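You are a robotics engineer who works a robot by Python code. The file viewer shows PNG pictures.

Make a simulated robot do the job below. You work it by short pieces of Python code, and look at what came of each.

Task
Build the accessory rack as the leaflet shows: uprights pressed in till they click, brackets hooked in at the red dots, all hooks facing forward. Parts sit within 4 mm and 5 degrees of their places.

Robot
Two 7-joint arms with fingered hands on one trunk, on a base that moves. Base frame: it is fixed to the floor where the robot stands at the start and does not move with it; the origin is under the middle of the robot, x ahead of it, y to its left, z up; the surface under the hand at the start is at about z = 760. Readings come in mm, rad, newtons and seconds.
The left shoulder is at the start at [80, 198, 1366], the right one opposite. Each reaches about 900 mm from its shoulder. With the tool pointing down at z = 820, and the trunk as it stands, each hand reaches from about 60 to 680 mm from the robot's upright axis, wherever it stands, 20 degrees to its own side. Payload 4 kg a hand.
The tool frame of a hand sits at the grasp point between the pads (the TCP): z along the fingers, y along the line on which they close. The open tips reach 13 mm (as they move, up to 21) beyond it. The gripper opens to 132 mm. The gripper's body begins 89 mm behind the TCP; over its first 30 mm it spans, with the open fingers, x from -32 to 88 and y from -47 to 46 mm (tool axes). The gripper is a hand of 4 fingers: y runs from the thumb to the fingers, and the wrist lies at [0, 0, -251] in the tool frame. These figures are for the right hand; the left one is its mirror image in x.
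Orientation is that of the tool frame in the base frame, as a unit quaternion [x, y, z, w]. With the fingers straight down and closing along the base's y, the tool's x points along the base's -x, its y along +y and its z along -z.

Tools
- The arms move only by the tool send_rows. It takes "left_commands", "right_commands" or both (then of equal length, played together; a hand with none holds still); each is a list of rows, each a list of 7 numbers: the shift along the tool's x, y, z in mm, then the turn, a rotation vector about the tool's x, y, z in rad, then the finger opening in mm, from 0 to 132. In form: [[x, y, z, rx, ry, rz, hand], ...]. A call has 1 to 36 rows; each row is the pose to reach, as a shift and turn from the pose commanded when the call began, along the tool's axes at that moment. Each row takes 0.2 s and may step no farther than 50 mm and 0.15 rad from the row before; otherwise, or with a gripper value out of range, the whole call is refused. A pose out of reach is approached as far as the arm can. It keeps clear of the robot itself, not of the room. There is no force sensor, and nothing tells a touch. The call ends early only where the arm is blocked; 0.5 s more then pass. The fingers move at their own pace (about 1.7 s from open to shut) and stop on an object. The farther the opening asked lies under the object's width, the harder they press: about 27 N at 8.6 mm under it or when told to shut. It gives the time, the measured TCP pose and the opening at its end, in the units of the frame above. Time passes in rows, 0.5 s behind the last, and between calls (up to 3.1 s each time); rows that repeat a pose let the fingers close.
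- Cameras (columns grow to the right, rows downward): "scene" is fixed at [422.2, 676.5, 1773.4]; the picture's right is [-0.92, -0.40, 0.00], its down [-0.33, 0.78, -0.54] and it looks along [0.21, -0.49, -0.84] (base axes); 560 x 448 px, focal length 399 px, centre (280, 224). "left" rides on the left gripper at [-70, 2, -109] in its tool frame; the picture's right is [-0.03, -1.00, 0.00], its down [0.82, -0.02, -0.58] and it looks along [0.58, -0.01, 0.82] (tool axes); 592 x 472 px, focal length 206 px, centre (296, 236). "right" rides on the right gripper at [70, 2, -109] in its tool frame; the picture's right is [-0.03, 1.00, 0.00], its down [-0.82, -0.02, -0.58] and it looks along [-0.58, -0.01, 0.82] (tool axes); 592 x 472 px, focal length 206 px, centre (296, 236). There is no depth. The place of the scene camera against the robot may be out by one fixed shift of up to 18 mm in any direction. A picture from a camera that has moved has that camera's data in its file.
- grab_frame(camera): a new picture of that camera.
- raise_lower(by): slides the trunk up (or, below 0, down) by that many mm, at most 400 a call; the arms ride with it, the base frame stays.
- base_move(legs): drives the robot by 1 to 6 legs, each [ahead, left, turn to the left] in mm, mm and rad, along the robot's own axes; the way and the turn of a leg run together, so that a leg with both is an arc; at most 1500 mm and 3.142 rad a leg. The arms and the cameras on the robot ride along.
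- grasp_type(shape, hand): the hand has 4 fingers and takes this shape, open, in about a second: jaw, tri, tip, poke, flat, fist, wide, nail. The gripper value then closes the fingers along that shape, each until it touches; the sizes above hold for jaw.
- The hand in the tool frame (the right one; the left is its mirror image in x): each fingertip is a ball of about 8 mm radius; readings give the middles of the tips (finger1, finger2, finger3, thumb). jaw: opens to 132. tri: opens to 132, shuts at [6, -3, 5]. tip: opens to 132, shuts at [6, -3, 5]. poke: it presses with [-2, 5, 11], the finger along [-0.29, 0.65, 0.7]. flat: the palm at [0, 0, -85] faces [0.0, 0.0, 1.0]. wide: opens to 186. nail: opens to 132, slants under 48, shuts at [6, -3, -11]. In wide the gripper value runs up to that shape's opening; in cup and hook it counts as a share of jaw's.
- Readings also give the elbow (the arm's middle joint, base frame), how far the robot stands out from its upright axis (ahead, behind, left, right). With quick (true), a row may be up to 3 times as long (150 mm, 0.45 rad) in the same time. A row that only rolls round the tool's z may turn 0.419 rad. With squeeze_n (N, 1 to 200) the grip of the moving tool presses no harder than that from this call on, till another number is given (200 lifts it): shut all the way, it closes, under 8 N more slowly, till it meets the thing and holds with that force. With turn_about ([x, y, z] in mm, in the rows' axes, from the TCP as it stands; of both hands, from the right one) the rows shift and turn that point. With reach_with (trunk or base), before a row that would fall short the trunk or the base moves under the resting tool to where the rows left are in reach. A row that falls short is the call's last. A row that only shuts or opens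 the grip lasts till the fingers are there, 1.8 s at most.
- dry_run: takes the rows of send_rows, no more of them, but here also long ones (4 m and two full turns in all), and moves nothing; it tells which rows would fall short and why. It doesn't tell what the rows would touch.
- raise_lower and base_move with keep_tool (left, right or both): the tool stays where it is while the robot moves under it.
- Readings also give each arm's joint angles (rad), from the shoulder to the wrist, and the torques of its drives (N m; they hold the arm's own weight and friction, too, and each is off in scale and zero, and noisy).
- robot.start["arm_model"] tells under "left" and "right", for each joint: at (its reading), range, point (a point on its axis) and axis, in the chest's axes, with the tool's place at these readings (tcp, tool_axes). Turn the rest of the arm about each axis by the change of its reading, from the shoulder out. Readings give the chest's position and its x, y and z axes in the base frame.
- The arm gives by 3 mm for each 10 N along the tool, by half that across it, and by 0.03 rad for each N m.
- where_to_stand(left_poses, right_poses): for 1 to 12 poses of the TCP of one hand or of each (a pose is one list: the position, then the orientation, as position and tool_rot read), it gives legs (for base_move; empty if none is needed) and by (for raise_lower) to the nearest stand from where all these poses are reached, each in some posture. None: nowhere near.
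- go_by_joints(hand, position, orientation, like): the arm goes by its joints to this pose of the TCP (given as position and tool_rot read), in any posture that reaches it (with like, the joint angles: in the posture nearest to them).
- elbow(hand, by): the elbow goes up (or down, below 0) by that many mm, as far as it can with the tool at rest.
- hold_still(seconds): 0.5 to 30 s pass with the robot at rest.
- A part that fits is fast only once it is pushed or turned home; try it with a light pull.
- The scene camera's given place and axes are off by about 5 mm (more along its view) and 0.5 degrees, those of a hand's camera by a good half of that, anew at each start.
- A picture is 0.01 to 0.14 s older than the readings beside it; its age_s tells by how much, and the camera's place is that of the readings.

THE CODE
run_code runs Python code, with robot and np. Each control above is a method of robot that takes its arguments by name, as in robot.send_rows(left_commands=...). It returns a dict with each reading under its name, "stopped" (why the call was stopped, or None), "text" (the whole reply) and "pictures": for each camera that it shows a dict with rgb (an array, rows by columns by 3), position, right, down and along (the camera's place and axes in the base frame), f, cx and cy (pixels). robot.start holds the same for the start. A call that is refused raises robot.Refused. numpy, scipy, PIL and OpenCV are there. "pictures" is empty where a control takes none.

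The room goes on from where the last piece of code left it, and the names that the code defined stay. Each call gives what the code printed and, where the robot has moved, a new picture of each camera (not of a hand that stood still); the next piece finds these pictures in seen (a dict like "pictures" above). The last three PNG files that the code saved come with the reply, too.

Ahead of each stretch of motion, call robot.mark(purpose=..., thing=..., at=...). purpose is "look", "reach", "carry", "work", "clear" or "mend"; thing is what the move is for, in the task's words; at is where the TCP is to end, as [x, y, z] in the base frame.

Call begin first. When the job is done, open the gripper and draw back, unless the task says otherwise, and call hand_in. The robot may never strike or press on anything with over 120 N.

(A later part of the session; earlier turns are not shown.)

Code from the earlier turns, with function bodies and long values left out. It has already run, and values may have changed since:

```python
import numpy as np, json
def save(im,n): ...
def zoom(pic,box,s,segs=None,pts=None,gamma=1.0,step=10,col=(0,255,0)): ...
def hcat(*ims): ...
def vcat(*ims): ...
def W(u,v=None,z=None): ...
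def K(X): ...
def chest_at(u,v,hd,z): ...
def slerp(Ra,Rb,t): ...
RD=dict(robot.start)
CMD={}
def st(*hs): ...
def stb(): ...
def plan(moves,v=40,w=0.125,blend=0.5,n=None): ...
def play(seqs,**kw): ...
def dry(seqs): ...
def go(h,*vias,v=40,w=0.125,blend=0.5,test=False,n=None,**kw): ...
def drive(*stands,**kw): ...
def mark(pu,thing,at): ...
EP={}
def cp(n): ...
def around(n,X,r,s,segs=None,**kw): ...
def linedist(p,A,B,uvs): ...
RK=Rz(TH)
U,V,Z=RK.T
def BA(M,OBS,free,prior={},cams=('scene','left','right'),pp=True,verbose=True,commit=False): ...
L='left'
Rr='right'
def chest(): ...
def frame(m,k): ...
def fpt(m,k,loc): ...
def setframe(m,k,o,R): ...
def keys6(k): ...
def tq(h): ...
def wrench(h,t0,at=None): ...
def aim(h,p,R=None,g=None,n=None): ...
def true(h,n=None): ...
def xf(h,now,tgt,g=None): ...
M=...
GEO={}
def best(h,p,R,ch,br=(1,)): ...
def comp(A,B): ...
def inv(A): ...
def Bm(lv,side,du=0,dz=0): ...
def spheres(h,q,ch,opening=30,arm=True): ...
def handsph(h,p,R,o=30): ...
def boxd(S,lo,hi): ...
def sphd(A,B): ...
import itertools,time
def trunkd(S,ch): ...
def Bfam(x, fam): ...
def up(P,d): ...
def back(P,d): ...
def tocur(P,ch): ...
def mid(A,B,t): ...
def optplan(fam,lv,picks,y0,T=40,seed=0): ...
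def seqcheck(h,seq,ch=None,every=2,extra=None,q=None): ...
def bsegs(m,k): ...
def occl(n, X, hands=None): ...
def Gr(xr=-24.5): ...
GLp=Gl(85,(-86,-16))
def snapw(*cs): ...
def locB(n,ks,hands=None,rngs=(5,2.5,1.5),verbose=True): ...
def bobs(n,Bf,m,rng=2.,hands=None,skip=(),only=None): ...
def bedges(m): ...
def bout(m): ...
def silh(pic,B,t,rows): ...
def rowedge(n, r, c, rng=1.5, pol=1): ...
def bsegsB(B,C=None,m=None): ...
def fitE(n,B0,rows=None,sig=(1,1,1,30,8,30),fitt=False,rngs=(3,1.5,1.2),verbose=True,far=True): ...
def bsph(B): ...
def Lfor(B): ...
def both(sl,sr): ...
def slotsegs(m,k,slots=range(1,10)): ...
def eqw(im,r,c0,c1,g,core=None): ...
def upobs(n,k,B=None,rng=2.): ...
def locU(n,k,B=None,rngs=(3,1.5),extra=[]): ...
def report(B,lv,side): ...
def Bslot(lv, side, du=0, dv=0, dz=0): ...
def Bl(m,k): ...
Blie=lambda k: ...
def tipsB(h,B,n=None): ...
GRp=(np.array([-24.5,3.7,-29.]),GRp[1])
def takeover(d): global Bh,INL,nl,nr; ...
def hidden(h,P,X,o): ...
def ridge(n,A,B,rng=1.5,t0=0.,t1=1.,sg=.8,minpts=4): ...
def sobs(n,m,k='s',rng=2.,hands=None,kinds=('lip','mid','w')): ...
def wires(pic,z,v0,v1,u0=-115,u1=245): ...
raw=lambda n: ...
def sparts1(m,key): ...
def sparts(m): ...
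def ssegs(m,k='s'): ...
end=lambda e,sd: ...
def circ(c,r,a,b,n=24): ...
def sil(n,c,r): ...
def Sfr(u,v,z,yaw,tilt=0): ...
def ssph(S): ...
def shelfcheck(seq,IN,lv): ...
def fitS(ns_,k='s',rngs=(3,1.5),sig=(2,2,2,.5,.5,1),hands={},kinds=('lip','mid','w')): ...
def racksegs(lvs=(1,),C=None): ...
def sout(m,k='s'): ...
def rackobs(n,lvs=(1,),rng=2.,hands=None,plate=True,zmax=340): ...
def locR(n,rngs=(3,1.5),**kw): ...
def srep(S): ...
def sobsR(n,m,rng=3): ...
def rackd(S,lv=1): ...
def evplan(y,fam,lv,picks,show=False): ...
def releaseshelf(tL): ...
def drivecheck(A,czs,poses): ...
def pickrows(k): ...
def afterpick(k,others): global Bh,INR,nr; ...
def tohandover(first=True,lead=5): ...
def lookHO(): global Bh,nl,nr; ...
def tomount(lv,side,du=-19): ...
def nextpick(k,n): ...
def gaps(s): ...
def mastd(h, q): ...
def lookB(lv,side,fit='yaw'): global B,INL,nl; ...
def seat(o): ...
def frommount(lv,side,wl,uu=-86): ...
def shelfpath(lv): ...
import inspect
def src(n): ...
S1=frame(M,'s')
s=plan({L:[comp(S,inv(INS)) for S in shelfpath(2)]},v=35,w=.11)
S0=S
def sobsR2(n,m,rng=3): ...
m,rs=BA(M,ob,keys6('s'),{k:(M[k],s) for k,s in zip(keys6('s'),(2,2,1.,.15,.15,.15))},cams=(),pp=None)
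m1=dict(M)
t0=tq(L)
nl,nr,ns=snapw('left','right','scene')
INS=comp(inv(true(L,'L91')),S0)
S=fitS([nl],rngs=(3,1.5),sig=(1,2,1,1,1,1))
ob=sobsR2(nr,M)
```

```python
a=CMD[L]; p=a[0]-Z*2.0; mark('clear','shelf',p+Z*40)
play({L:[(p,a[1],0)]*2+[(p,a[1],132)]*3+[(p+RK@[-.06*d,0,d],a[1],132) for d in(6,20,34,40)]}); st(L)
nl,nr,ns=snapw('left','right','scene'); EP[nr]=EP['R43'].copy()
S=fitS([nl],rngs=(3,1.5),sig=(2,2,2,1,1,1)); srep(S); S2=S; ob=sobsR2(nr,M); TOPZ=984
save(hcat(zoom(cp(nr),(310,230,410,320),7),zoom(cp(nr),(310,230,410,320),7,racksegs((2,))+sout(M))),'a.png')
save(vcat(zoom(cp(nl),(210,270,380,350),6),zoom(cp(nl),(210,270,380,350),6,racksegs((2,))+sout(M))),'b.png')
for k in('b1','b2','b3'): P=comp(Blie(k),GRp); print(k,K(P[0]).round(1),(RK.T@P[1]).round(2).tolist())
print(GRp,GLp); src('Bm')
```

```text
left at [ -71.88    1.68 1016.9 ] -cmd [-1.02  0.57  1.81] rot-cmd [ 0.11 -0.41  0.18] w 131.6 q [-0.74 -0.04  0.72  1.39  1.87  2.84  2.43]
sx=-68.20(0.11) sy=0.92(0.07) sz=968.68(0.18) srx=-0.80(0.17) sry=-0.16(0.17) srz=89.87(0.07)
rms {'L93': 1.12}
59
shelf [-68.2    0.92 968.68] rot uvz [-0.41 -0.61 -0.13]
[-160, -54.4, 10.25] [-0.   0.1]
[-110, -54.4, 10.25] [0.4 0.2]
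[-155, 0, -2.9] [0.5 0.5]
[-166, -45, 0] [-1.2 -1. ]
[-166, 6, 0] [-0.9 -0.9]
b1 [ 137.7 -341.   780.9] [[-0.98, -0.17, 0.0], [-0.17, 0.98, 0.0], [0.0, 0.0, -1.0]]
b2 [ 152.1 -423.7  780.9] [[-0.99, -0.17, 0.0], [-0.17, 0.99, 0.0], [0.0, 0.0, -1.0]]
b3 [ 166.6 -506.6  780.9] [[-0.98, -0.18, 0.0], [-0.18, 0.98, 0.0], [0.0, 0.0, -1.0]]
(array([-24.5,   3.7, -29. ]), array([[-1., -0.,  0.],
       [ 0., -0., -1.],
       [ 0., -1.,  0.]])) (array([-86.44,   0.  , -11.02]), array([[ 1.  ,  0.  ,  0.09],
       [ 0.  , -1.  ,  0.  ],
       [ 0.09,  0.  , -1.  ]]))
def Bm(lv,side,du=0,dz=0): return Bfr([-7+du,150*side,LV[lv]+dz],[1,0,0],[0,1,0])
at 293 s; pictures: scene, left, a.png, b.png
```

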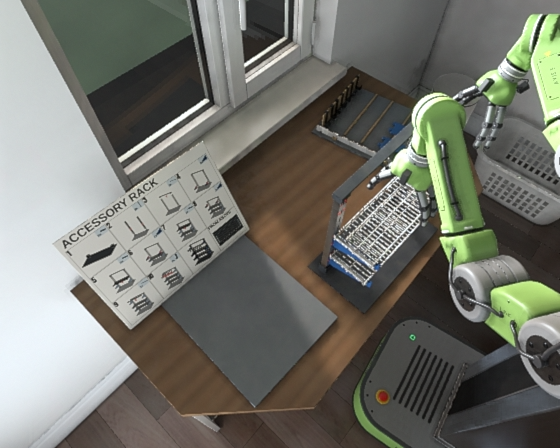

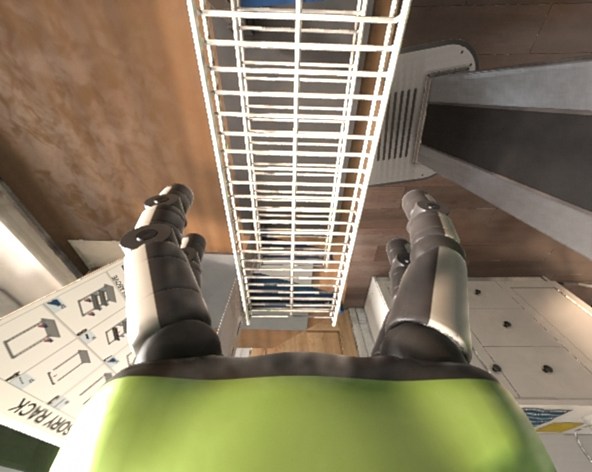

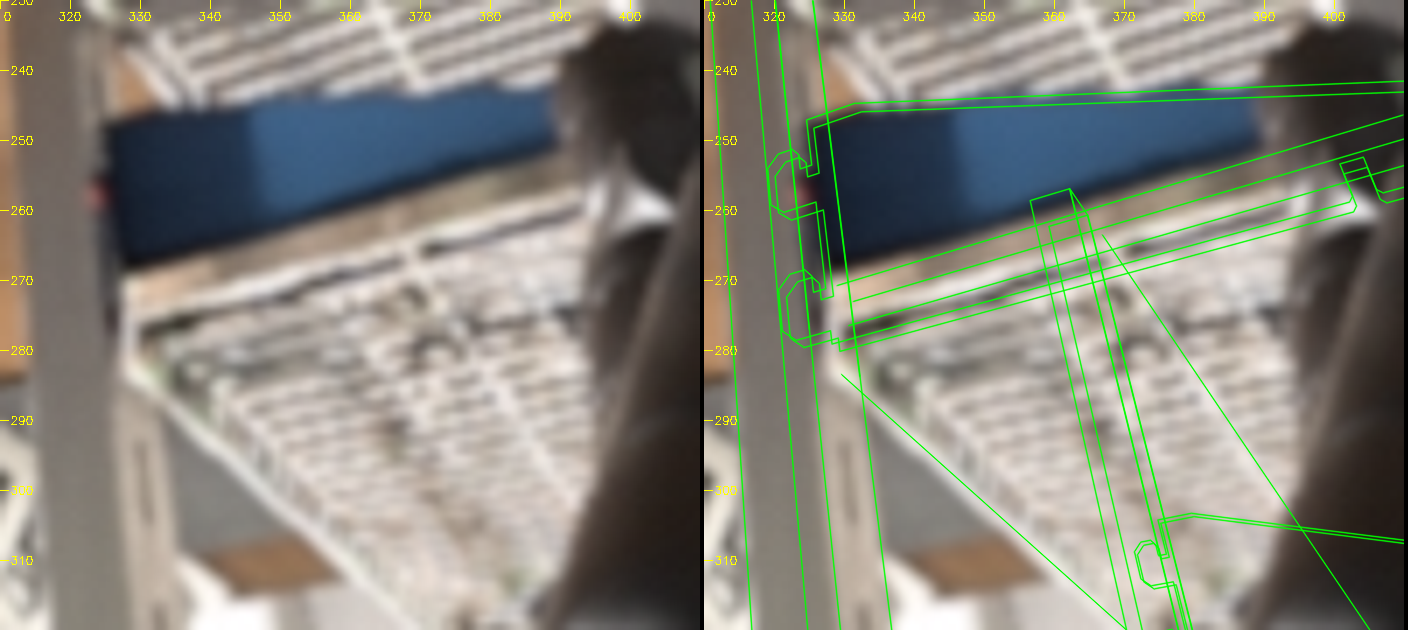

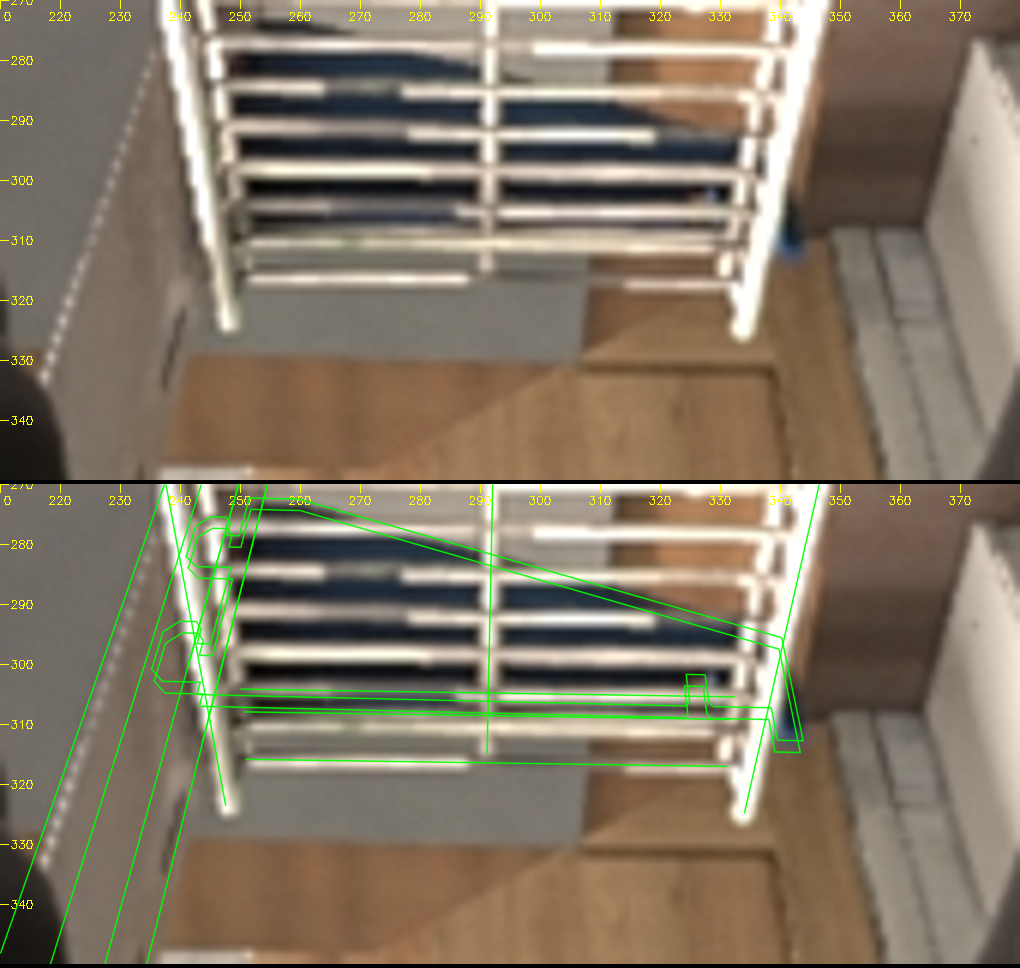

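```python
out=[]
Ms=[comp(Bm(3,sd,du,dz),GLp) for sd in(1,-1) for du,dz in((-19,8),(0,0),(0,32))]
Ps=[comp(Blie(b),GRp) for b in('b1','b2')]
import time; t_=time.time()
for u,v,hd,cz in itertools.product((-440,-470,-500,-530,-560),(-420,-360,-300,-240,-180),(10,20,30,40,50),(1390,1425)):
    ch=chest_at(u,v,hd,cz); mr=min(best(Rr,*P,ch)[1] for P in Ps)
    if mr<-1 and cz==1425: mr=-1
    rs_=[best(L,*P,ch) for P in Ms]; ml=min(r_[1] for r_ in rs_)
    if ml>0: out.append((round(min(ml,mr),2),round(mr,2),u,v,hd,cz,[round(float(r_[1]),2) for r_ in rs_],min(round(mastd(L,r_[0])) for r_ in rs_)))
out.sort(reverse=True); [print(o) for o in out[:16]]; print(time.time()-t_)
out.sort(key=lambda o:-min(o[6])); [print(o) for o in out[:8]]
print(GEO[L]['rg'])
```

```text
(np.float64(0.27), np.float64(0.27), -500, -240, 50, 1390, [0.38, 0.46, 0.34, 0.29, 0.35, 0.3], 77)
(np.float64(0.27), np.float64(0.27), -500, -420, 50, 1390, [0.51, 0.45, 0.51, 0.27, 0.35, 0.28], 58)
(np.float64(0.24), np.float64(0.24), -470, -240, 50, 1425, [0.38, 0.46, 0.37, 0.31, 0.35, 0.28], 51)
(np.float64(0.24), np.float64(0.24), -500, -180, 50, 1390, [0.35, 0.4, 0.35, 0.35, 0.43, 0.35], 57)
(np.float64(0.24), np.float64(0.24), -530, -240, 50, 1390, [0.44, 0.46, 0.36, 0.37, 0.46, 0.35], 62)
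(np.float64(0.24), np.float64(0.24), -530, -300, 50, 1390, [0.46, 0.46, 0.46, 0.35, 0.44, 0.35], 62)
(np.float64(0.24), np.float64(0.24), -530, -360, 50, 1390, [0.48, 0.52, 0.46, 0.35, 0.44, 0.35], 63)
(np.float64(0.24), np.float64(0.24), -530, -420, 50, 1390, [0.45, 0.29, 0.31, 0.35, 0.45, 0.35], 64)
(np.float64(0.23), np.float64(0.27), -500, -300, 50, 1390, [0.44, 0.45, 0.36, 0.23, 0.35, 0.24], 76)
(np.float64(0.23), np.float64(0.27), -500, -360, 50, 1390, [0.45, 0.48, 0.45, 0.23, 0.35, 0.24], 68)
(np.float64(0.23), np.float64(0.24), -470, -300, 50, 1425, [0.45, 0.48, 0.45, 0.27, 0.35, 0.23], 82)
(np.float64(0.23), np.float64(0.23), -470, -420, 50, 1425, [0.51, 0.51, 0.51, 0.3, 0.35, 0.26], 75)
(np.float64(0.22), np.float64(0.24), -470, -360, 50, 1425, [0.48, 0.51, 0.44, 0.26, 0.35, 0.22], 92)
(np.float64(0.22), np.float64(0.24), -530, -300, 40, 1390, [0.41, 0.46, 0.33, 0.22, 0.35, 0.23], 68)
(np.float64(0.21), np.float64(0.31), -470, -240, 50, 1390, [0.32, 0.35, 0.33, 0.21, 0.26, 0.21], 57)
(np.float64(0.21), np.float64(0.31), -470, -420, 50, 1390, [0.43, 0.51, 0.44, 0.21, 0.25, 0.21], 71)
2.336063861846924
(np.float64(0.06), np.float64(0.06), -530, -180, 50, 1425, [0.47, 0.5, 0.47, 0.47, 0.51, 0.47], 63)
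(-1, -1, -560, -180, 50, 1425, [0.49, 0.53, 0.47, 0.5, 0.57, 0.47], 67)
(-1, -1, -560, -180, 40, 1425, [0.47, 0.49, 0.47, 0.47, 0.52, 0.47], 61)
(-1, -1, -560, -240, 50, 1425, [0.52, 0.52, 0.49, 0.47, 0.56, 0.47], 67)
(np.float64(0.14), np.float64(0.14), -530, -240, 50, 1425, [0.46, 0.52, 0.46, 0.47, 0.48, 0.47], 62)
(np.float64(0.14), np.float64(0.14), -530, -300, 50, 1425, [0.52, 0.52, 0.47, 0.47, 0.47, 0.46], 61)
(-1, -1, -560, -240, 40, 1425, [0.46, 0.52, 0.46, 0.47, 0.48, 0.47], 63)
(np.float64(0.17), np.float64(0.17), -530, -360, 50, 1425, [0.52, 0.45, 0.52, 0.47, 0.47, 0.46], 65)
[[-1.87  1.87]
 [-1.15  2.16]
 [-0.45  1.66]
 [ 0.03  2.57]
 [-2.86  2.86]
 [-2.86  2.86]
 [-3.    3.  ]]
at 293 s; pictures: none, as the robot has not moved
```

```python
def evplan(y,fam,lv,picks,show=False):
    ch=chest_at(*y[:4]); B=Bfam(y[4:10],fam); PR,PL=comp(B,GRp),comp(B,GLp); sc=[]
    def ps(h,P,o):
        q,m=best(h,*P,ch)
        if q is None or m<0.0: raise ValueError
        S=spheres(h,q,ch,o); sc.append(('m'+h,m/.25)); sc.append(('obst'+h,rackd(S)/35 if P[0][2]>830 else 9)); sc.append(('trunk'+h,(trunkd(S[8:],ch)+58)/35)); sc.append(('sing',(abs(q[5])-.15)/.3)); sc.append(('mast'+h,mastd(h,q)/35)); return q,S
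    try:
        qr,SR=ps(Rr,PR,51); ql,SL=ps(L,PL,20)
        sc.append(('aa',min(sphd(SR[:18],SL),sphd(SL[:18],SR))/50))
        SP=[ps(Rr,comp(Blie(b),GRp),66) for b in picks]; qu,SU=ps(Rr,up(comp(Blie(picks[-1]),GRp),25),66)
        qu2,SU2=ps(Rr,up(comp(Blie(picks[-1]),GRp),120),66)
        Mr,Ml=comp(Bm(lv,-1,-20,8),GLp),comp(Bm(lv,1,-20,8),GLp); via=(W(y[10:13]),slerp(PL[1],Mr[1],y[13]))
        q0=ql; dq=0
        for P in (back(PL,70),mid(back(PL,70),via,.5),via,mid(via,Mr,.5),Mr,Ml):
            q,S=ps(L,P,10); sc.append(('aa2',min(sphd(SU[:18],S),sphd(S[:18],SU))/40)); sc.append(('jump',3-2*np.abs(q-q0).max()/1.2)); dq+=np.abs(q-q0).max(); q0=q
            if P is not Mr and P is not Ml: sc.append(('hook',rackd(bsph(comp(P,inv(GLp))))/25))
            if show: print(K(P[0]).round(),q.round(2))
        q,m=best(L,*up(comp(Bm(lv,-1),GLp),40),ch); sc.append(('mm',m/.15))
        sc.append(('jumpR',3-2*np.abs(qr-qu).max()/2.2))
        if show: print('right',K(PR[0]).round(),qr.round(2),qu.round(2),'left',K(PL[0]).round(),ql.round(2))
    except ValueError: return -9,0,sc
    return min(s for _,s in sc),dq+np.abs(qr-qu).max(),sc
exec(inspect.getsource(optplan).replace('-410,-100,45,1425','-410,-100,55,1425').replace('0,-200,1150,1','0,-200,1200,1'))
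Y3=[]
for sd,y0 in enumerate(([-500,-380,45,1390,228,-346,1040,-79,-10,-6,-60,-270,1110,.45],[-500,-330,45,1390,160,-330,1060,-70,-10,-6,-60,-270,1110,.45],[-490,-420,40,1400,200,-330,1050,-79,-10,-6,-60,-270,1110,.45])):
    Y3.append(optplan('a',3,['b2','b1'],y0,T=28,seed=sd))
```

```text
[ 107. -263. 1147.] [-0.82 -0.15  1.23  0.76  2.55  0.71 -0.08]
[ -44. -237. 1121.] [-0.91 -0.26  0.68  1.79  2.23  1.46 -0.05]
[-194. -212. 1094.] [-0.99 -0.64  0.78  2.11  1.97  1.92  0.08]
[-154. -181. 1093.] [-0.74 -0.47  1.29  1.45  1.93  2.4   0.09]
[-113. -150. 1091.] [-0.5  -0.07  1.44  0.7   2.05  2.65  0.27]
[-113.  150. 1091.] [ 0.03  0.75  0.56  0.64  2.27  2.43 -0.06]
right [ 198. -311. 1106.] [0.43 0.96 0.48 0.33 2.42 2.65 2.27] [0.29 0.4  0.26 0.81 2.59 1.77 1.26] left [ 174. -255. 1127.] [-0.79  0.18  1.1   0.37  2.52  0.5   0.08]
a [-503.9 -438.4   40.  1388.6  186.  -287.5 1113.1  -81.   -15.5   18.6 -194.4 -212.1 1094.3    0.4] 0.83 5.2 [('mleft', 0.83), ('trunkleft', 0.85), ('trunkleft', 0.85), ('mright', 0.87), ('aa2', 0.88), ('mright', 0.94)]
[ -51. -243. 1034.] [-0.92 -0.56  0.69  1.58  2.25  0.69  0.56]
[ -40. -236. 1087.] [-0.97 -0.22  0.62  1.73  2.13  1.61  0.34]
[ -29. -229. 1141.] [-0.89 -0.03  1.08  1.21  1.96  2.25  0.26]
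[ -71. -190. 1116.] [-0.72 -0.1   1.26  1.04  1.98  2.49  0.26]
[-113. -150. 1091.] [-0.52 -0.15  1.42  0.8   2.05  2.65  0.26]
[-113.  150. 1091.] [ 0.01  0.65  0.75  0.5   2.35  2.32 -0.01]
right [  49. -284. 1009.] [0.17 0.08 1.3  0.33 2.15 2.65 2.34] [0.31 0.3  0.28 0.89 2.59 1.77 1.26] left [  14. -230. 1013.] [-0.85 -0.45  0.89  1.15  2.26  0.52  0.66]
a [-482.6 -438.2   41.8 1404.2   32.7 -262.5 1009.2  -73.6  -17.2    1.6  -29.3 -229.1 1141.1    0.6] 0.83 4.4 [('mleft', 0.83), ('trunkleft', 0.83), ('mright', 0.84), ('trunkleft', 0.86), ('obstleft', 0.88), ('trunkleft', 0.89)]
[ 168. -227. 1161.] [-0.95  0.14  1.04  0.53  2.53  0.58  0.17]
[  61. -226. 1170.] [-1.07  0.29  0.54  1.37  2.1   1.75  0.19]
[ -46. -224. 1179.] [-1.04  0.09  1.15  1.01  1.81  2.52  0.23]
[ -80. -187. 1135.] [-0.9  -0.07  1.35  0.86  1.98  2.52  0.39]
[-113. -150. 1091.] [-0.74 -0.17  1.43  0.76  2.16  2.51  0.5 ]
[-113.  150. 1091.] [-0.16  0.45  0.93  0.52  2.35  2.31  0.08]
right [ 260. -278. 1127.] [0.59 1.18 0.14 0.39 2.28 2.63 2.18] [0.55 0.16 0.28 1.02 2.59 1.77 1.11] left [ 234. -221. 1140.] [-0.92  0.58  0.54  0.47  2.49  0.44  0.29]
a [-476.3 -376.3   46.6 1424.6  247.3 -254.5 1130.7  -81.   -16.7   11.   -45.7 -224.5 1178.5    0.7] 0.92 4.5 [('mleft', 0.92), ('mright', 0.93), ('mright', 0.94), ('mright', 0.94), ('sing', 0.98), ('hook', 1.05)]
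at 293 s; pictures: none, as the robot has not moved
```

```python
y3=optplan('a',3,['b2','b1'],Y3[2],T=25,seed=5)
y3b=optplan('a',3,['b2','b1'],[-476,-390,46,1424,130,-262,1075,-77,-16,6,-45,-228,1165,.65],T=40,seed=6)
print(chest()[0], RD.keys())
```

```text
[ 168. -230. 1175.] [-0.95  0.16  1.1   0.46  2.55  0.58  0.14]
[  64. -228. 1175.] [-1.07  0.33  0.52  1.35  2.11  1.75  0.19]
[ -39. -227. 1175.] [-1.04  0.11  1.21  0.88  1.9   2.41  0.33]
[ -76. -188. 1133.] [-0.9  -0.01  1.28  0.87  1.98  2.52  0.39]
[-113. -150. 1091.] [-0.74 -0.14  1.4   0.76  2.16  2.51  0.5 ]
[-113.  150. 1091.] [-0.16  0.48  0.88  0.53  2.35  2.31  0.08]
right [ 260. -282. 1141.] [0.6  1.2  0.18 0.33 2.29 2.62 2.19] [0.55 0.2  0.23 1.04 2.59 1.77 1.11] left [ 234. -224. 1155.] [-0.92  0.6   0.59  0.4   2.52  0.44  0.26]
a [-480.3 -377.7   46.8 1425.   247.2 -258.  1144.9  -81.6  -16.5   11.4  -38.9 -226.8 1174.9    0.7] 0.94 4.4 [('mright', 0.94), ('mright', 0.94), ('sing', 0.95), ('mright', 0.95), ('aa2', 1.01), ('mleft', 1.04)]
[  59. -263. 1123.] [-0.97 -0.37  0.99  1.16  2.35  0.62  0.06]
[  22. -252. 1159.] [-1.08  0.03  0.69  1.49  1.99  1.75  0.07]
[ -14. -241. 1195.] [-0.97  0.12  1.3   0.78  1.87  2.41  0.21]
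[ -64. -195. 1143.] [-0.8  -0.06  1.38  0.82  1.98  2.51  0.27]
[-113. -150. 1091.] [-0.59 -0.16  1.31  0.93  2.05  2.66  0.24]
[-113.  150. 1091.] [-0.06  0.65  0.62  0.62  2.35  2.32 -0.03]
right [ 153. -304. 1081.] [0.58 0.13 1.23 0.48 2.54 2.62 2.26] [0.4  0.2  0.24 1.04 2.59 1.77 1.26] left [ 126. -252. 1107.] [-0.92 -0.12  0.96  0.81  2.32  0.47  0.18]
a [-458.7 -438.6   46.9 1425.   139.8 -282.3 1089.8  -78.4  -11.3   25.   -14.1 -240.7 1195.     0.7] 0.83 4.4 [('mleft', 0.83), ('trunkleft', 0.86), ('obstleft', 0.87), ('aa2', 0.88), ('trunkleft', 0.88), ('obstleft', 0.93)]
[  18.4  227.9 1428.8] dict_keys(['stopped', 'text', 'time_s', 'left_position', 'left_tool_rot', 'left_gripper_width', 'left_shape', 'left_fingertips', 'left_joint angles', 'left_joint torques', 'left_elbow', 'right_position', 'right_tool_rot', 'right_gripper_width', 'right_shape', 'right_fingertips', 'right_joint angles', 'right_joint torques', 'right_elbow', 'trunk travel left (down, up)', 'robot x, y, heading', 'stands out', 'chest position', 'chest axes', 'pictures', 'arm_model', "left joints allow a turn about the tool's z of", 'taken', "right joints allow a turn about the tool's z of", 'stopped in row 21 (right hand)', 'stopped in row 1 (left hand)'])
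at 293 s; pictures: none, as the robot has not moved
```

```python
A3=(-480,-378,46.8); CZ3=chest()[0][2]; chA=chest_at(*A3,1427)
xho=[240,-258,1138,-81.6,-16.5,11.4]; HO=Bfam(xho,'a'); PR,PL=comp(HO,GRp),comp(HO,GLp)
print(evplan(np.r_[A3,1427,xho,-39,-227,1175,.7],'a',3,['b2','b1'],True)[:2])
Mr=comp(Bm(3,-1,-19,8),GLp); via3=(W(-60,-235,1172),slerp(PL[1],Mr[1],.7))
PK=comp(Blie('b2'),GRp); tR=tocur(up(PK,95),chA); tL=tocur(via3,chA); print(K(tR[0]),K(tL[0]))
a=CMD[L]; b=CMD[Rr]
s=plan({L:[(a[0]+RK@[-38,-10,45],slerp(a[1],tL[1],.25),40),(W(-105,-75,1150),slerp(a[1],tL[1],.7),22),(*tL,22)],Rr:[(*tR,67)]},w=.135)
r=dry(s); seqcheck(L,s[L]); seqcheck(Rr,s[Rr],every=4); drivecheck(A3,[1427],{L:(tL,22),Rr:(tR,67)})
print([round(mastd(L,best(L,*P[:2],chest())[0])) for P in s[L]],[round(mastd(Rr,best(Rr,*P[:2],chest())[0])) for P in s[Rr]])
print([round(sphd(spheres(L,best(L,*l_[:2],chest())[0],chest(),l_[2]),spheres(Rr,best(Rr,*r_[:2],chest())[0],chest(),r_[2]))) for l_,r_ in zip(s[L],s[Rr])])
print([round(boxd(handsph(L,*l_[:2],132),[-133,-170,760],[0,170,TOPZ-4])) for l_ in s[L]])
```

```text
[ 161. -230. 1168.] [-0.95  0.12  1.09  0.5   2.55  0.57  0.14]
[  61. -228. 1172.] [-1.07  0.32  0.48  1.4   2.12  1.72  0.18]
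[ -39. -227. 1175.] [-1.05  0.07  1.22  0.91  1.91  2.36  0.33]
[ -76. -188. 1133.] [-0.9  -0.03  1.28  0.89  1.99  2.5   0.39]
[-113. -150. 1091.] [-0.74 -0.14  1.39  0.77  2.16  2.51  0.5 ]
[-113.  150. 1091.] [-0.16  0.48  0.87  0.54  2.35  2.31  0.08]
right [ 253. -282. 1134.] [0.6  1.1  0.33 0.29 2.3  2.62 2.2 ] [0.55 0.22 0.18 1.06 2.59 1.77 1.11] left [ 227. -224. 1148.] [-0.92  0.55  0.61  0.42  2.51  0.43  0.26]
(np.float64(0.8053425358298298), np.float64(4.386447758045491))
[  13.2  -396.49  877.72] [ -43.1  -118.22 1173.8 ]
22 rows: every row is in reach
left fingertips at the last pose, as now bent (base frame): [[299.0, -43.0, 1138.0], [303.0, -78.0, 1146.0], [437.0, -51.0, 1203.0], [434.0, -15.0, 1193.0]]
right fingertips at the last pose, as now bent (base frame): [[367.0, -262.0, 872.0], [391.0, -289.0, 873.0], [283.0, -390.0, 872.0], [258.0, -363.0, 872.0]]
1 [ -74.    0. 1019.] [-0.75 -0.21  1.1   1.06  2.11  2.55  2.64] m 0.31 frame 14 low 1006
3 [ -88.   -3. 1035.] [-0.81 -0.29  1.26  0.98  2.03  2.58  2.42] m 0.29 frame 26 low 1021
5 [-100.   -9. 1053.] [-0.88 -0.36  1.42  0.9   1.96  2.58  2.2 ] m 0.24 frame 32 low 1038
7 [-107.  -19. 1072.] [-0.95 -0.33  1.39  0.96  1.78  2.72  1.86] m 0.14 frame 45 low 1056
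9 [-107.  -32. 1092.] [-1.01 -0.34  1.5   0.86  1.76  2.67  1.68] m 0.16 frame 56 low 1074
11 [-107.  -47. 1112.] [-1.06 -0.28  1.45  0.91  1.62  2.75  1.35] m 0.11 frame 64 low 1093
13 [-105.  -62. 1132.] [-1.11 -0.29  1.55  0.82  1.68  2.64  1.21] m 0.11 frame 69 low 1111
15 [ -98.  -76. 1148.] [-1.13 -0.22  1.47  0.89  1.63  2.66  0.93] m 0.19 frame 64 low 1125
17 [ -82.  -91. 1159.] [-1.13 -0.13  1.34  0.99  1.63  2.64  0.65] m 0.22 frame 55 low 1136
19 [ -62. -105. 1167.] [-1.1  -0.08  1.33  0.95  1.77  2.49  0.51] m 0.33 frame 49 low 1143
21 [ -45. -117. 1173.] [-1.08  0.03  1.15  1.08  1.79  2.5   0.26] m 0.36 frame 48 low 1149
22 [ -43. -118. 1174.] [-1.08  0.03  1.15  1.08  1.8   2.49  0.24] m 0.37 frame 47 low 1150
1 [ -57. -326. 1015.] [ 0.88 -0.61  1.36  1.15  2.44  2.51 -1.04] m 0.30 frame 133 low 997
5 [ -43. -340.  989.] [ 0.86 -0.48  1.14  1.24  2.46  2.42 -0.68] m 0.40 frame 128 low 970
9 [ -29. -354.  961.] [ 0.82 -0.31  0.85  1.35  2.44  2.37 -0.33] m 0.43 frame 127 low 942
13 [ -15. -368.  933.] [ 0.79 -0.05  0.42  1.53  2.38  2.35 -0.01] m 0.48 frame 136 low 915
17 [  -0. -383.  904.] [0.76 0.18 0.06 1.59 2.37 2.27 0.36] m 0.49 frame 137 low 889
21 [  12. -396.  879.] [0.74 0.19 0.2  1.33 2.41 2.12 0.73] m 0.45 frame 130 low 866
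22 [  13. -396.  878.] [0.74 0.22 0.14 1.35 2.41 2.12 0.74] m 0.45 frame 129 low 865
left [50, 47, 44, 45, 46, 48, 54, 64, 79, 78]
right [107, 119, 128, 141, 157, 173, 186, 200, 214, 214]
[107, 121, 123, 132, 140, 148, 146, 150, 154, 157, 152, 155, 158, 151, 151, 149, 136, 132, 127, 122, 108, 107] [75, 76, 78, 80, 83, 86, 89, 92, 96, 101, 107, 113, 122, 132, 120, 131, 147, 132, 149, 137, 146, 150]
[150, 142, 134, 118, 101, 87, 77, 70, 67, 64, 61, 61, 54, 46, 46, 43, 42, 48, 48, 56, 56, 56]
[26, 33, 42, 50, 59, 67, 75, 83, 91, 99, 107, 115, 122, 129, 134, 138, 140, 142, 145, 147, 149, 149]
at 293 s; pictures: scene
```

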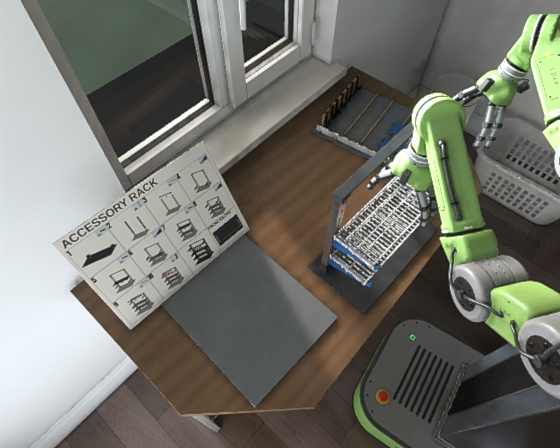

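```python
xho=[247,-258,1145,-81.6,-16.5,11.4]; HO=Bfam(xho,'a'); PR,PL=comp(HO,GRp),comp(HO,GLp)
mark('reach','bracket',PK[0]); play(s); drive(A3); stb(); st()
nr,nl,ns=snapw('right','left','scene'); locB(nr,['b2','b1']); print(tipsB(Rr,Blie('b2')).round(1))
save(zoom(cp(nr),(100,0,592,350),2,bsegsB(Blie('b2'),cp(nr)['position'])+bsegsB(Blie('b1'),cp(nr)['position'])),'a.png')
```

```text
base [-474.79 -371.54] hd 46.3 chest z 1424.9 t 300.2 {'left': 'L93', 'right': 'R45', 'scene': 'S39'}
left at [ -55.07 -227.42 1173.7 ] -cmd [0. 0. 0.] rot-cmd [0. 0. 0.] w 22.8 q [-1.08 -0.09  1.46  0.79  1.94  2.3   0.42]
right at [ 156.98 -418.65  877.6 ] -cmd [0. 0. 0.] rot-cmd [0. 0. 0.] w 66.3 q [ 0.74 -0.03  0.71  0.95  2.48  1.99  0.81]
R46 shift [-1.06 -0.44 -0.11] rot [ 2.42 -5.99  0.77] sd [0.71 0.72 0.24 3.28 3.19 0.92] rms 0.66 n 28
[[-37.2  96.9 -75. ]
 [ -1.6  97.  -75.3]
 [ -0.3  96.1   7.3]
 [-37.6  95.5   7.4]]
at 300 s; pictures: scene, right, left, a.png
```

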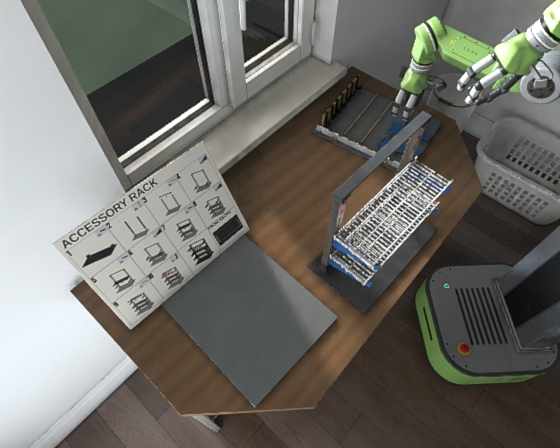

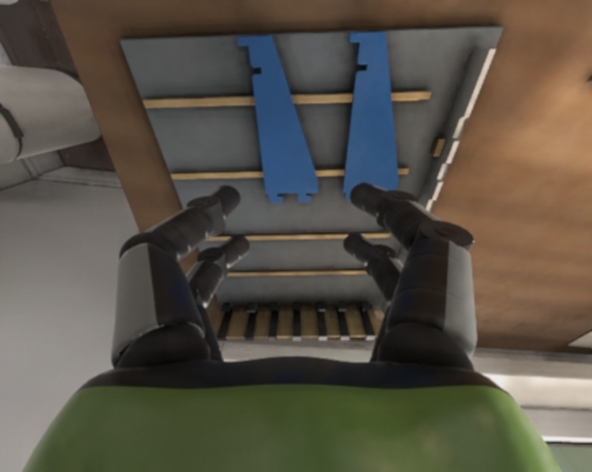

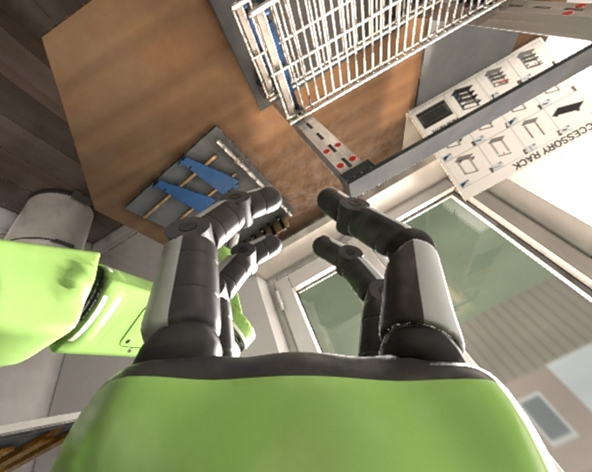

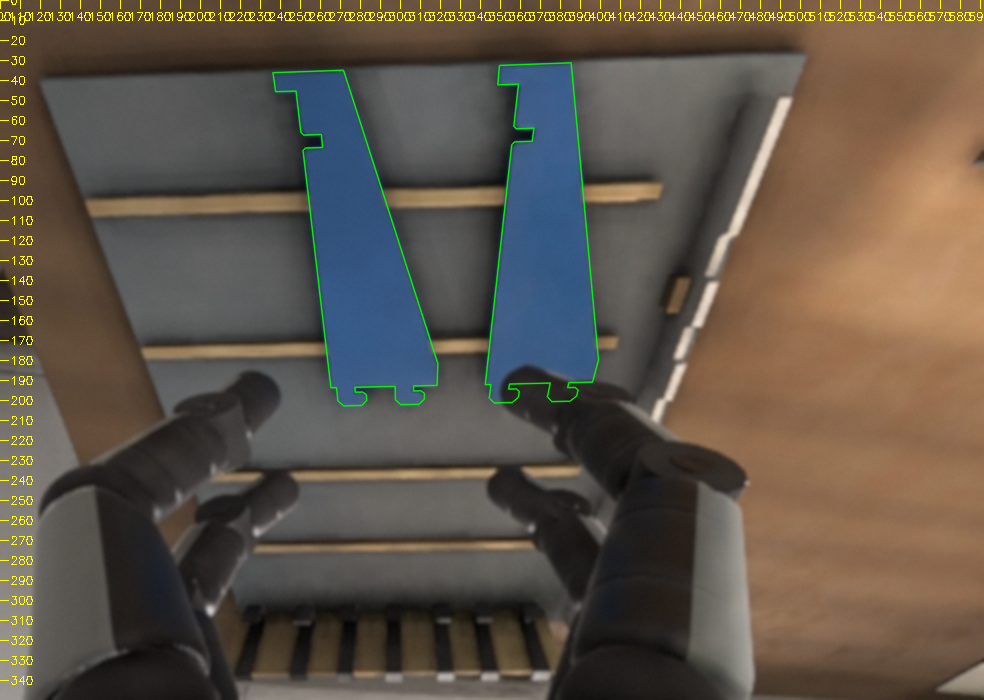

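```python
PK=comp(Blie('b2'),GRp); WL=back(PL,100)
wl=mid(CMD[L],WL,.4); wl=(wl[0]+Z*3,wl[1])
s=plan({Rr:[(*aim(Rr,*up(PK,22))[:2],67)],L:[(*wl,22)]}); r=dry(s)
def armgap(s,ch=None):
    ch=ch or chest()
    return [round(sphd(spheres(L,best(L,*l_[:2],ch)[0],ch,l_[2]),spheres(Rr,best(Rr,*r_[:2],ch)[0],ch,r_[2]))) for l_,r_ in zip(s[L],s[Rr])]
print(armgap(s)); seqcheck(L,s[L])
if 'every row is in reach' in r['text']:
    play(s); st(); nr,nl,ns=snapw('right','left','scene'); locB(nr,['b2','b1']); print(tipsB(Rr,Blie('b2')).round(1))
    save(zoom(cp(nr),(150,0,500,350),2,bsegsB(Blie('b2'),cp(nr)['position'])+bsegsB(Blie('b1'),cp(nr)['position'])),'a.png')
```

```text
7 rows: every row is in reach
left fingertips at the last pose, as now bent (base frame): [[379.0, -164.0, 1162.0], [388.0, -198.0, 1168.0], [412.0, -186.0, 1195.0], [402.0, -151.0, 1188.0]]
right fingertips at the last pose, as now bent (base frame): [[435.0, -358.0, 797.0], [471.0, -364.0, 797.0], [456.0, -445.0, 797.0], [421.0, -439.0, 797.0]]
[53, 52, 48, 46, 38, 43, 42]
1 [ -49. -228. 1174.] [-1.08  0.02  1.17  1.07  1.82  2.44  0.25] m 0.43 frame 69 low 1150
3 [ -21. -228. 1177.] [-1.1   0.07  1.03  1.16  1.89  2.24  0.24] m 0.62 frame 60 low 1139
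5 [  10. -229. 1180.] [-1.11  0.13  0.84  1.29  1.96  2.03  0.2 ] m 0.75 frame 62 low 1119
7 [  23. -229. 1181.] [-1.11  0.17  0.74  1.35  1.99  1.94  0.18] m 0.76 frame 61 low 1110
left at [  22.79 -230.75 1181.5 ] -cmd [ 0.14 -1.39  0.5 ] rot-cmd [ 0.28  0.22 -0.03] w 22.8 q [-1.11 -0.06  1.26  0.91  2.08  1.75  0.35]
right at [ 154.67 -425.45  801.1 ] -cmd [ 1.98 -1.2  -0.7 ] rot-cmd [ 0.26  0.12 -0.15] w 66.3 q [0.75 0.09 0.49 0.84 2.62 1.71 0.94]
R47 shift [-0.92 -0.76  0.43] rot [ 1.54 -4.98 -0.11] sd [0.35 0.32 0.16 2.18 2.34 0.66] rms 0.83 n 25
[[-41.1  20.7 -68.5]
 [ -5.5  20.6 -68.7]
 [ -4.3  19.4  13.9]
 [-41.6  19.   13.9]]
at 302 s; pictures: scene, right, left, a.png
```

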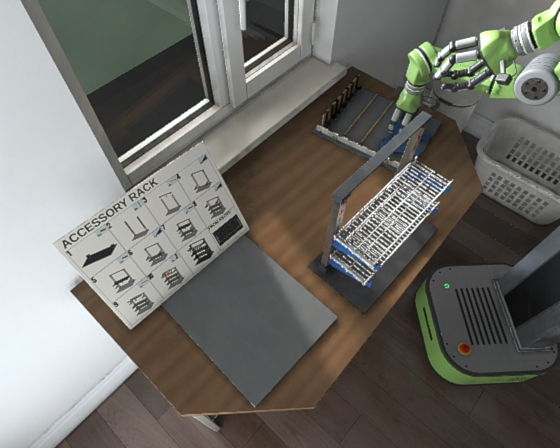

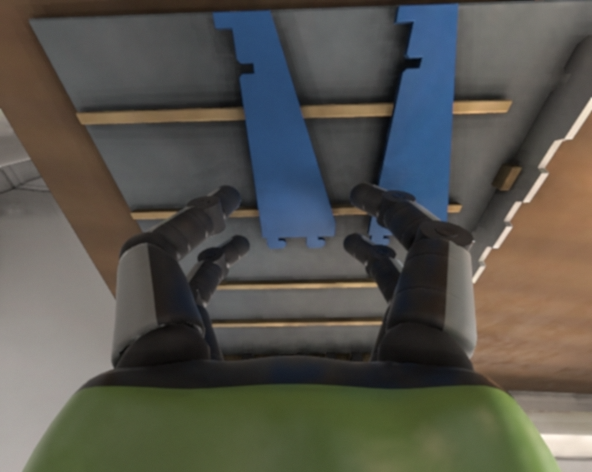

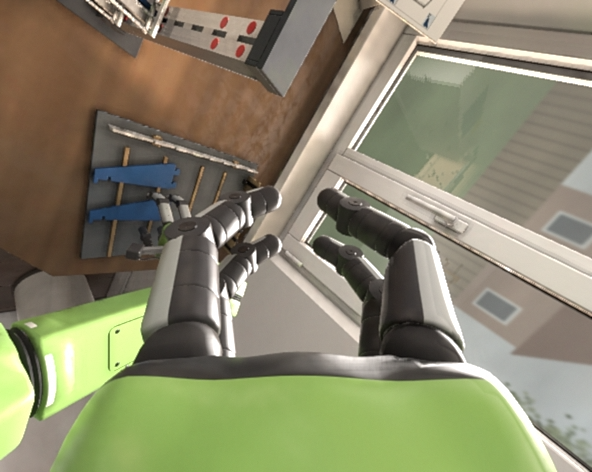

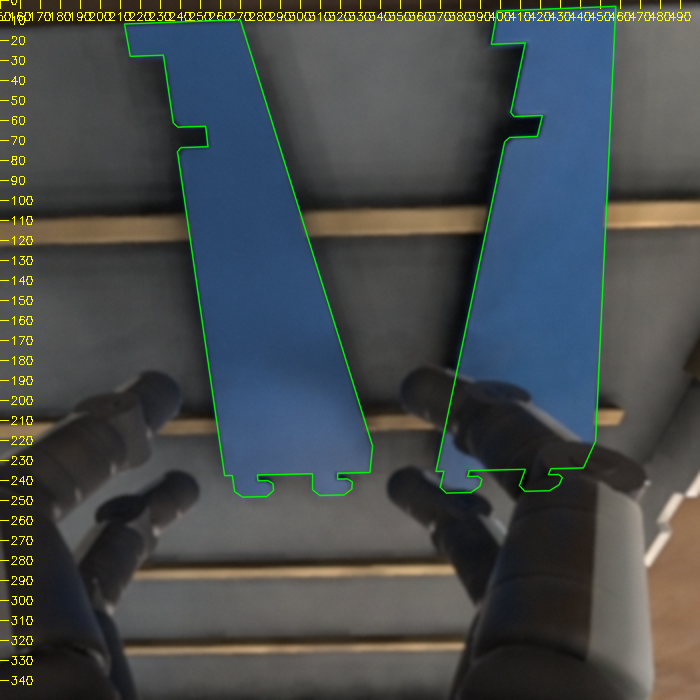

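```python
sr=pickrows('b2'); sl=plan({L:[(*WL,21)]},n=len(sr))[L]; s=both(sl,sr); r=dry(s); print(armgap(s))
if 'every row is in reach' in r['text']:
    play(s,squeeze_n=7); st(L); afterpick('b2',['b1']); s=tohandover(); r=dry(s); print(armgap(s)); seqcheck(Rr,s[Rr],every=3)
```

```text
15 rows: every row is in reach
left fingertips at the last pose, as now bent (base frame): [[506.0, -198.0, 1170.0], [494.0, -231.0, 1163.0], [503.0, -241.0, 1199.0], [515.0, -206.0, 1205.0]]
right fingertips at the last pose, as now bent (base frame): [[434.0, -356.0, 776.0], [470.0, -362.0, 776.0], [455.0, -443.0, 776.0], [420.0, -437.0, 776.0]]
[43, 48, 45, 44, 45, 48, 52, 54, 58, 61, 70, 75, 79, 83, 84]
left at [ 140.17 -233.61 1186.3 ] -cmd [ 0.95 -1.33  1.86] rot-cmd [-0.02 -0.01  0.34] w 21.1 q [-0.98  0.05  0.96  0.88  2.53  0.78  0.02]
right at [ 153.  -423.5  781.8] -cmd [ 1.89 -0.81  1.32] rot-cmd [ 0.31 -0.33  0.2 ] w 49.3 q [0.75 0.12 0.43 0.81 2.66 1.62 0.97]
[[18.4, 25.2, 5.1], [-18.4, 36.0, 4.4], [-17.9, -33.7, 5.0], [17.9, -33.0, 4.9]]
R48 shift [ 0.8  -1.42  1.25] rot [ 4.83 -2.07  5.79] sd [0.61 0.65 0.78 4.61 4.02 2.9 ] rms 1.03 n 7
[[-42.1   1.3 -53.6]
 [ -5.4   2.2 -64.8]
 [ -5.1   1.4   4.9]
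 [-40.9   1.3   4.6]]
fitB [  0.8   0.9  -0.5   1.5 -20.6  -0.6] sd [0.07 0.17 0.1  2.9  1.27 2.54] rms 0.76 n 13
[[-44.    0.3 -52.1]
 [ -7.6   1.3 -64.1]
 [ -5.8   0.5   5.6]
 [-41.6   0.4   6. ]]
hand gap [191, 186, 178, 171, 158, 141, 123, 109, 100, 73, 50, 39, 38, 49, 50, 52, 53, 44, 21, 11, 10, 9]
22 rows: every row is in reach
left fingertips at the last pose, as now bent (base frame): [[598.0, -222.0, 1140.0], [587.0, -256.0, 1134.0], [595.0, -265.0, 1168.0], [607.0, -230.0, 1174.0]]
right fingertips at the last pose, as now bent (base frame): [[619.0, -289.0, 1136.0], [622.0, -325.0, 1126.0], [556.0, -316.0, 1145.0], [564.0, -282.0, 1152.0]]
[84, 86, 86, 82, 83, 80, 73, 63, 47, 37, 33, 30, 29, 32, 39, 44, 49, 53, 32, 12, 10, 10]
1 [ 151. -423.  783.] [0.74 0.26 0.11 1.04 2.62 1.7  0.95] m 0.24 frame 210 low 770
4 [ 151. -423.  814.] [ 0.74  0.35 -0.12  1.3   2.53  1.88  0.91] m 0.33 frame 210 low 800
7 [ 167. -403.  888.] [0.7  0.21 0.43 1.01 2.37 2.18 1.12] m 0.49 frame 193 low 873
10 [ 195. -366.  966.] [0.65 0.31 0.8  0.54 2.32 2.32 1.45] m 0.51 frame 184 low 950
13 [ 223. -329. 1044.] [0.62 0.61 0.69 0.41 2.22 2.55 1.69] m 0.31 frame 201 low 1027
16 [ 251. -292. 1122.] [0.6  0.99 0.48 0.25 2.26 2.62 2.05] m 0.21 frame 233 low 1104
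19 [ 259. -282. 1143.] [0.6  1.11 0.37 0.24 2.29 2.62 2.16] m 0.20 frame 238 low 1125
22 [ 259. -282. 1143.] [0.6  1.11 0.37 0.24 2.29 2.62 2.16] m 0.20 frame 238 low 1125
at 306 s; pictures: scene, right, left, a.png
```

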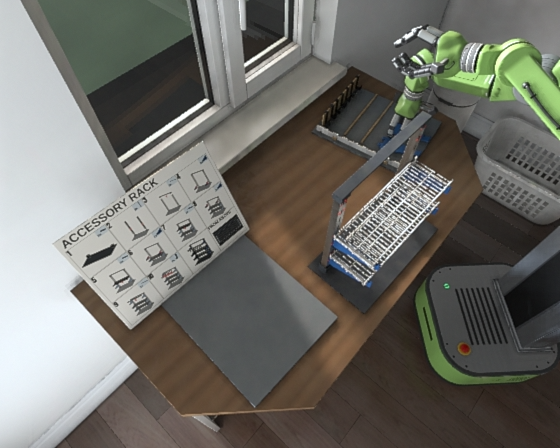

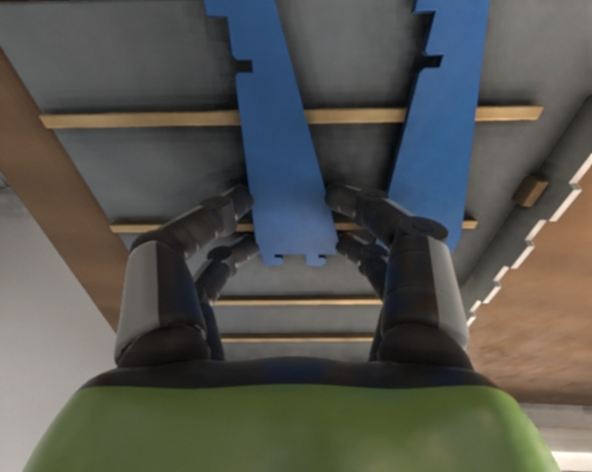

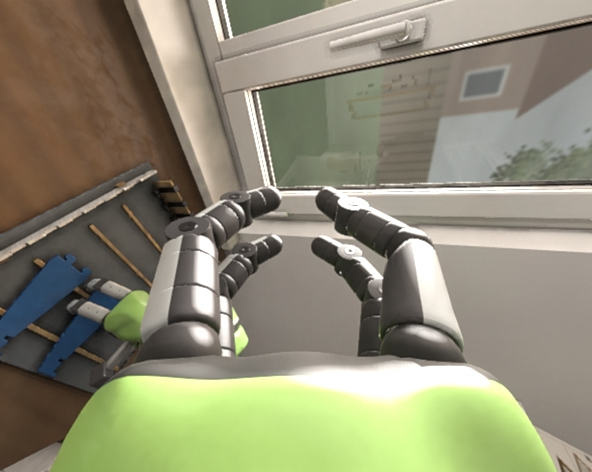

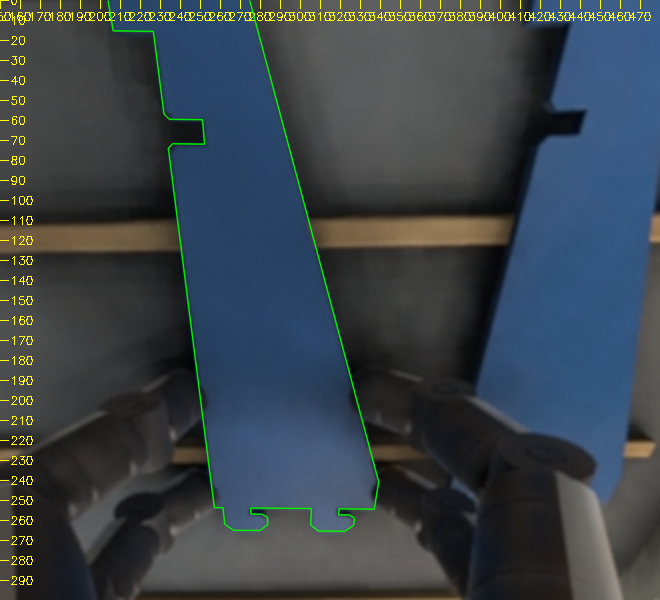

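```python
exec(inspect.getsource(tohandover).replace("if first else [])+[tgt]","if first else [])+[(W(215,-378,1010),slerp(a[1],tgt[1],.62)),tgt]"))
s=tohandover(); r=dry(s); print(armgap(s))
if 'every row is in reach' in r['text']:
    mark('carry','bracket',s[Rr][-1][0]); play(s); d=lookHO()
```

```text
hand gap [191, 186, 178, 171, 158, 144, 131, 122, 117, 95, 75, 61, 52, 55, 49, 52, 54, 44, 21, 11, 10, 9]
22 rows: every row is in reach
left fingertips at the last pose, as now bent (base frame): [[598.0, -222.0, 1140.0], [587.0, -256.0, 1134.0], [595.0, -265.0, 1168.0], [607.0, -230.0, 1174.0]]
right fingertips at the last pose, as now bent (base frame): [[619.0, -289.0, 1136.0], [622.0, -325.0, 1126.0], [556.0, -316.0, 1145.0], [564.0, -282.0, 1152.0]]
[84, 86, 86, 82, 83, 81, 75, 67, 55, 48, 43, 40, 38, 39, 42, 45, 50, 53, 32, 12, 10, 10]
left at [ 236.51 -227.22 1156.  ] -cmd [ 2.19 -3.2   1.36] rot-cmd [0.02 0.05 0.29] w 21.1 q [-0.94  0.56  0.52  0.58  2.51  0.52  0.21]
right at [ 257.43 -284.3  1144.7 ] -cmd [-1.27 -2.2   1.58] rot-cmd [ 0.1  -0.48  0.07] w 48.9 q [0.6  1.03 0.43 0.3  2.2  2.73 2.07]
[[18.4, 25.2, 5.1], [-18.4, 36.0, 4.4], [-17.9, -33.7, 5.0], [17.9, -33.0, 4.9]]
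fitB [ 0.6 -0.1  0.2  1.2 -3.6  2.1] sd [0.26 0.28 0.12 7.97 1.73 4.42] rms 0.53 n 8
fitE [ 0.98 -0.96 -0.5  10.18 -0.55 -6.06  3.9 ] sd [0.45 0.3  1.18 5.35 3.88 2.63 0.  ] rms 0.45 rows 51 cross [(array([-125.,  -18.]), np.float64(164.85)), (array([-125.,    8.]), np.float64(186.57))] [-0.  -0.1]
tips mean: right cam [-83.8   0.4 -18.7] left cam [-84.8   0.7 -18.1]
shift [-2.2 -0.7  2.4]
at 311 s; pictures: scene, right, left, a.png
```

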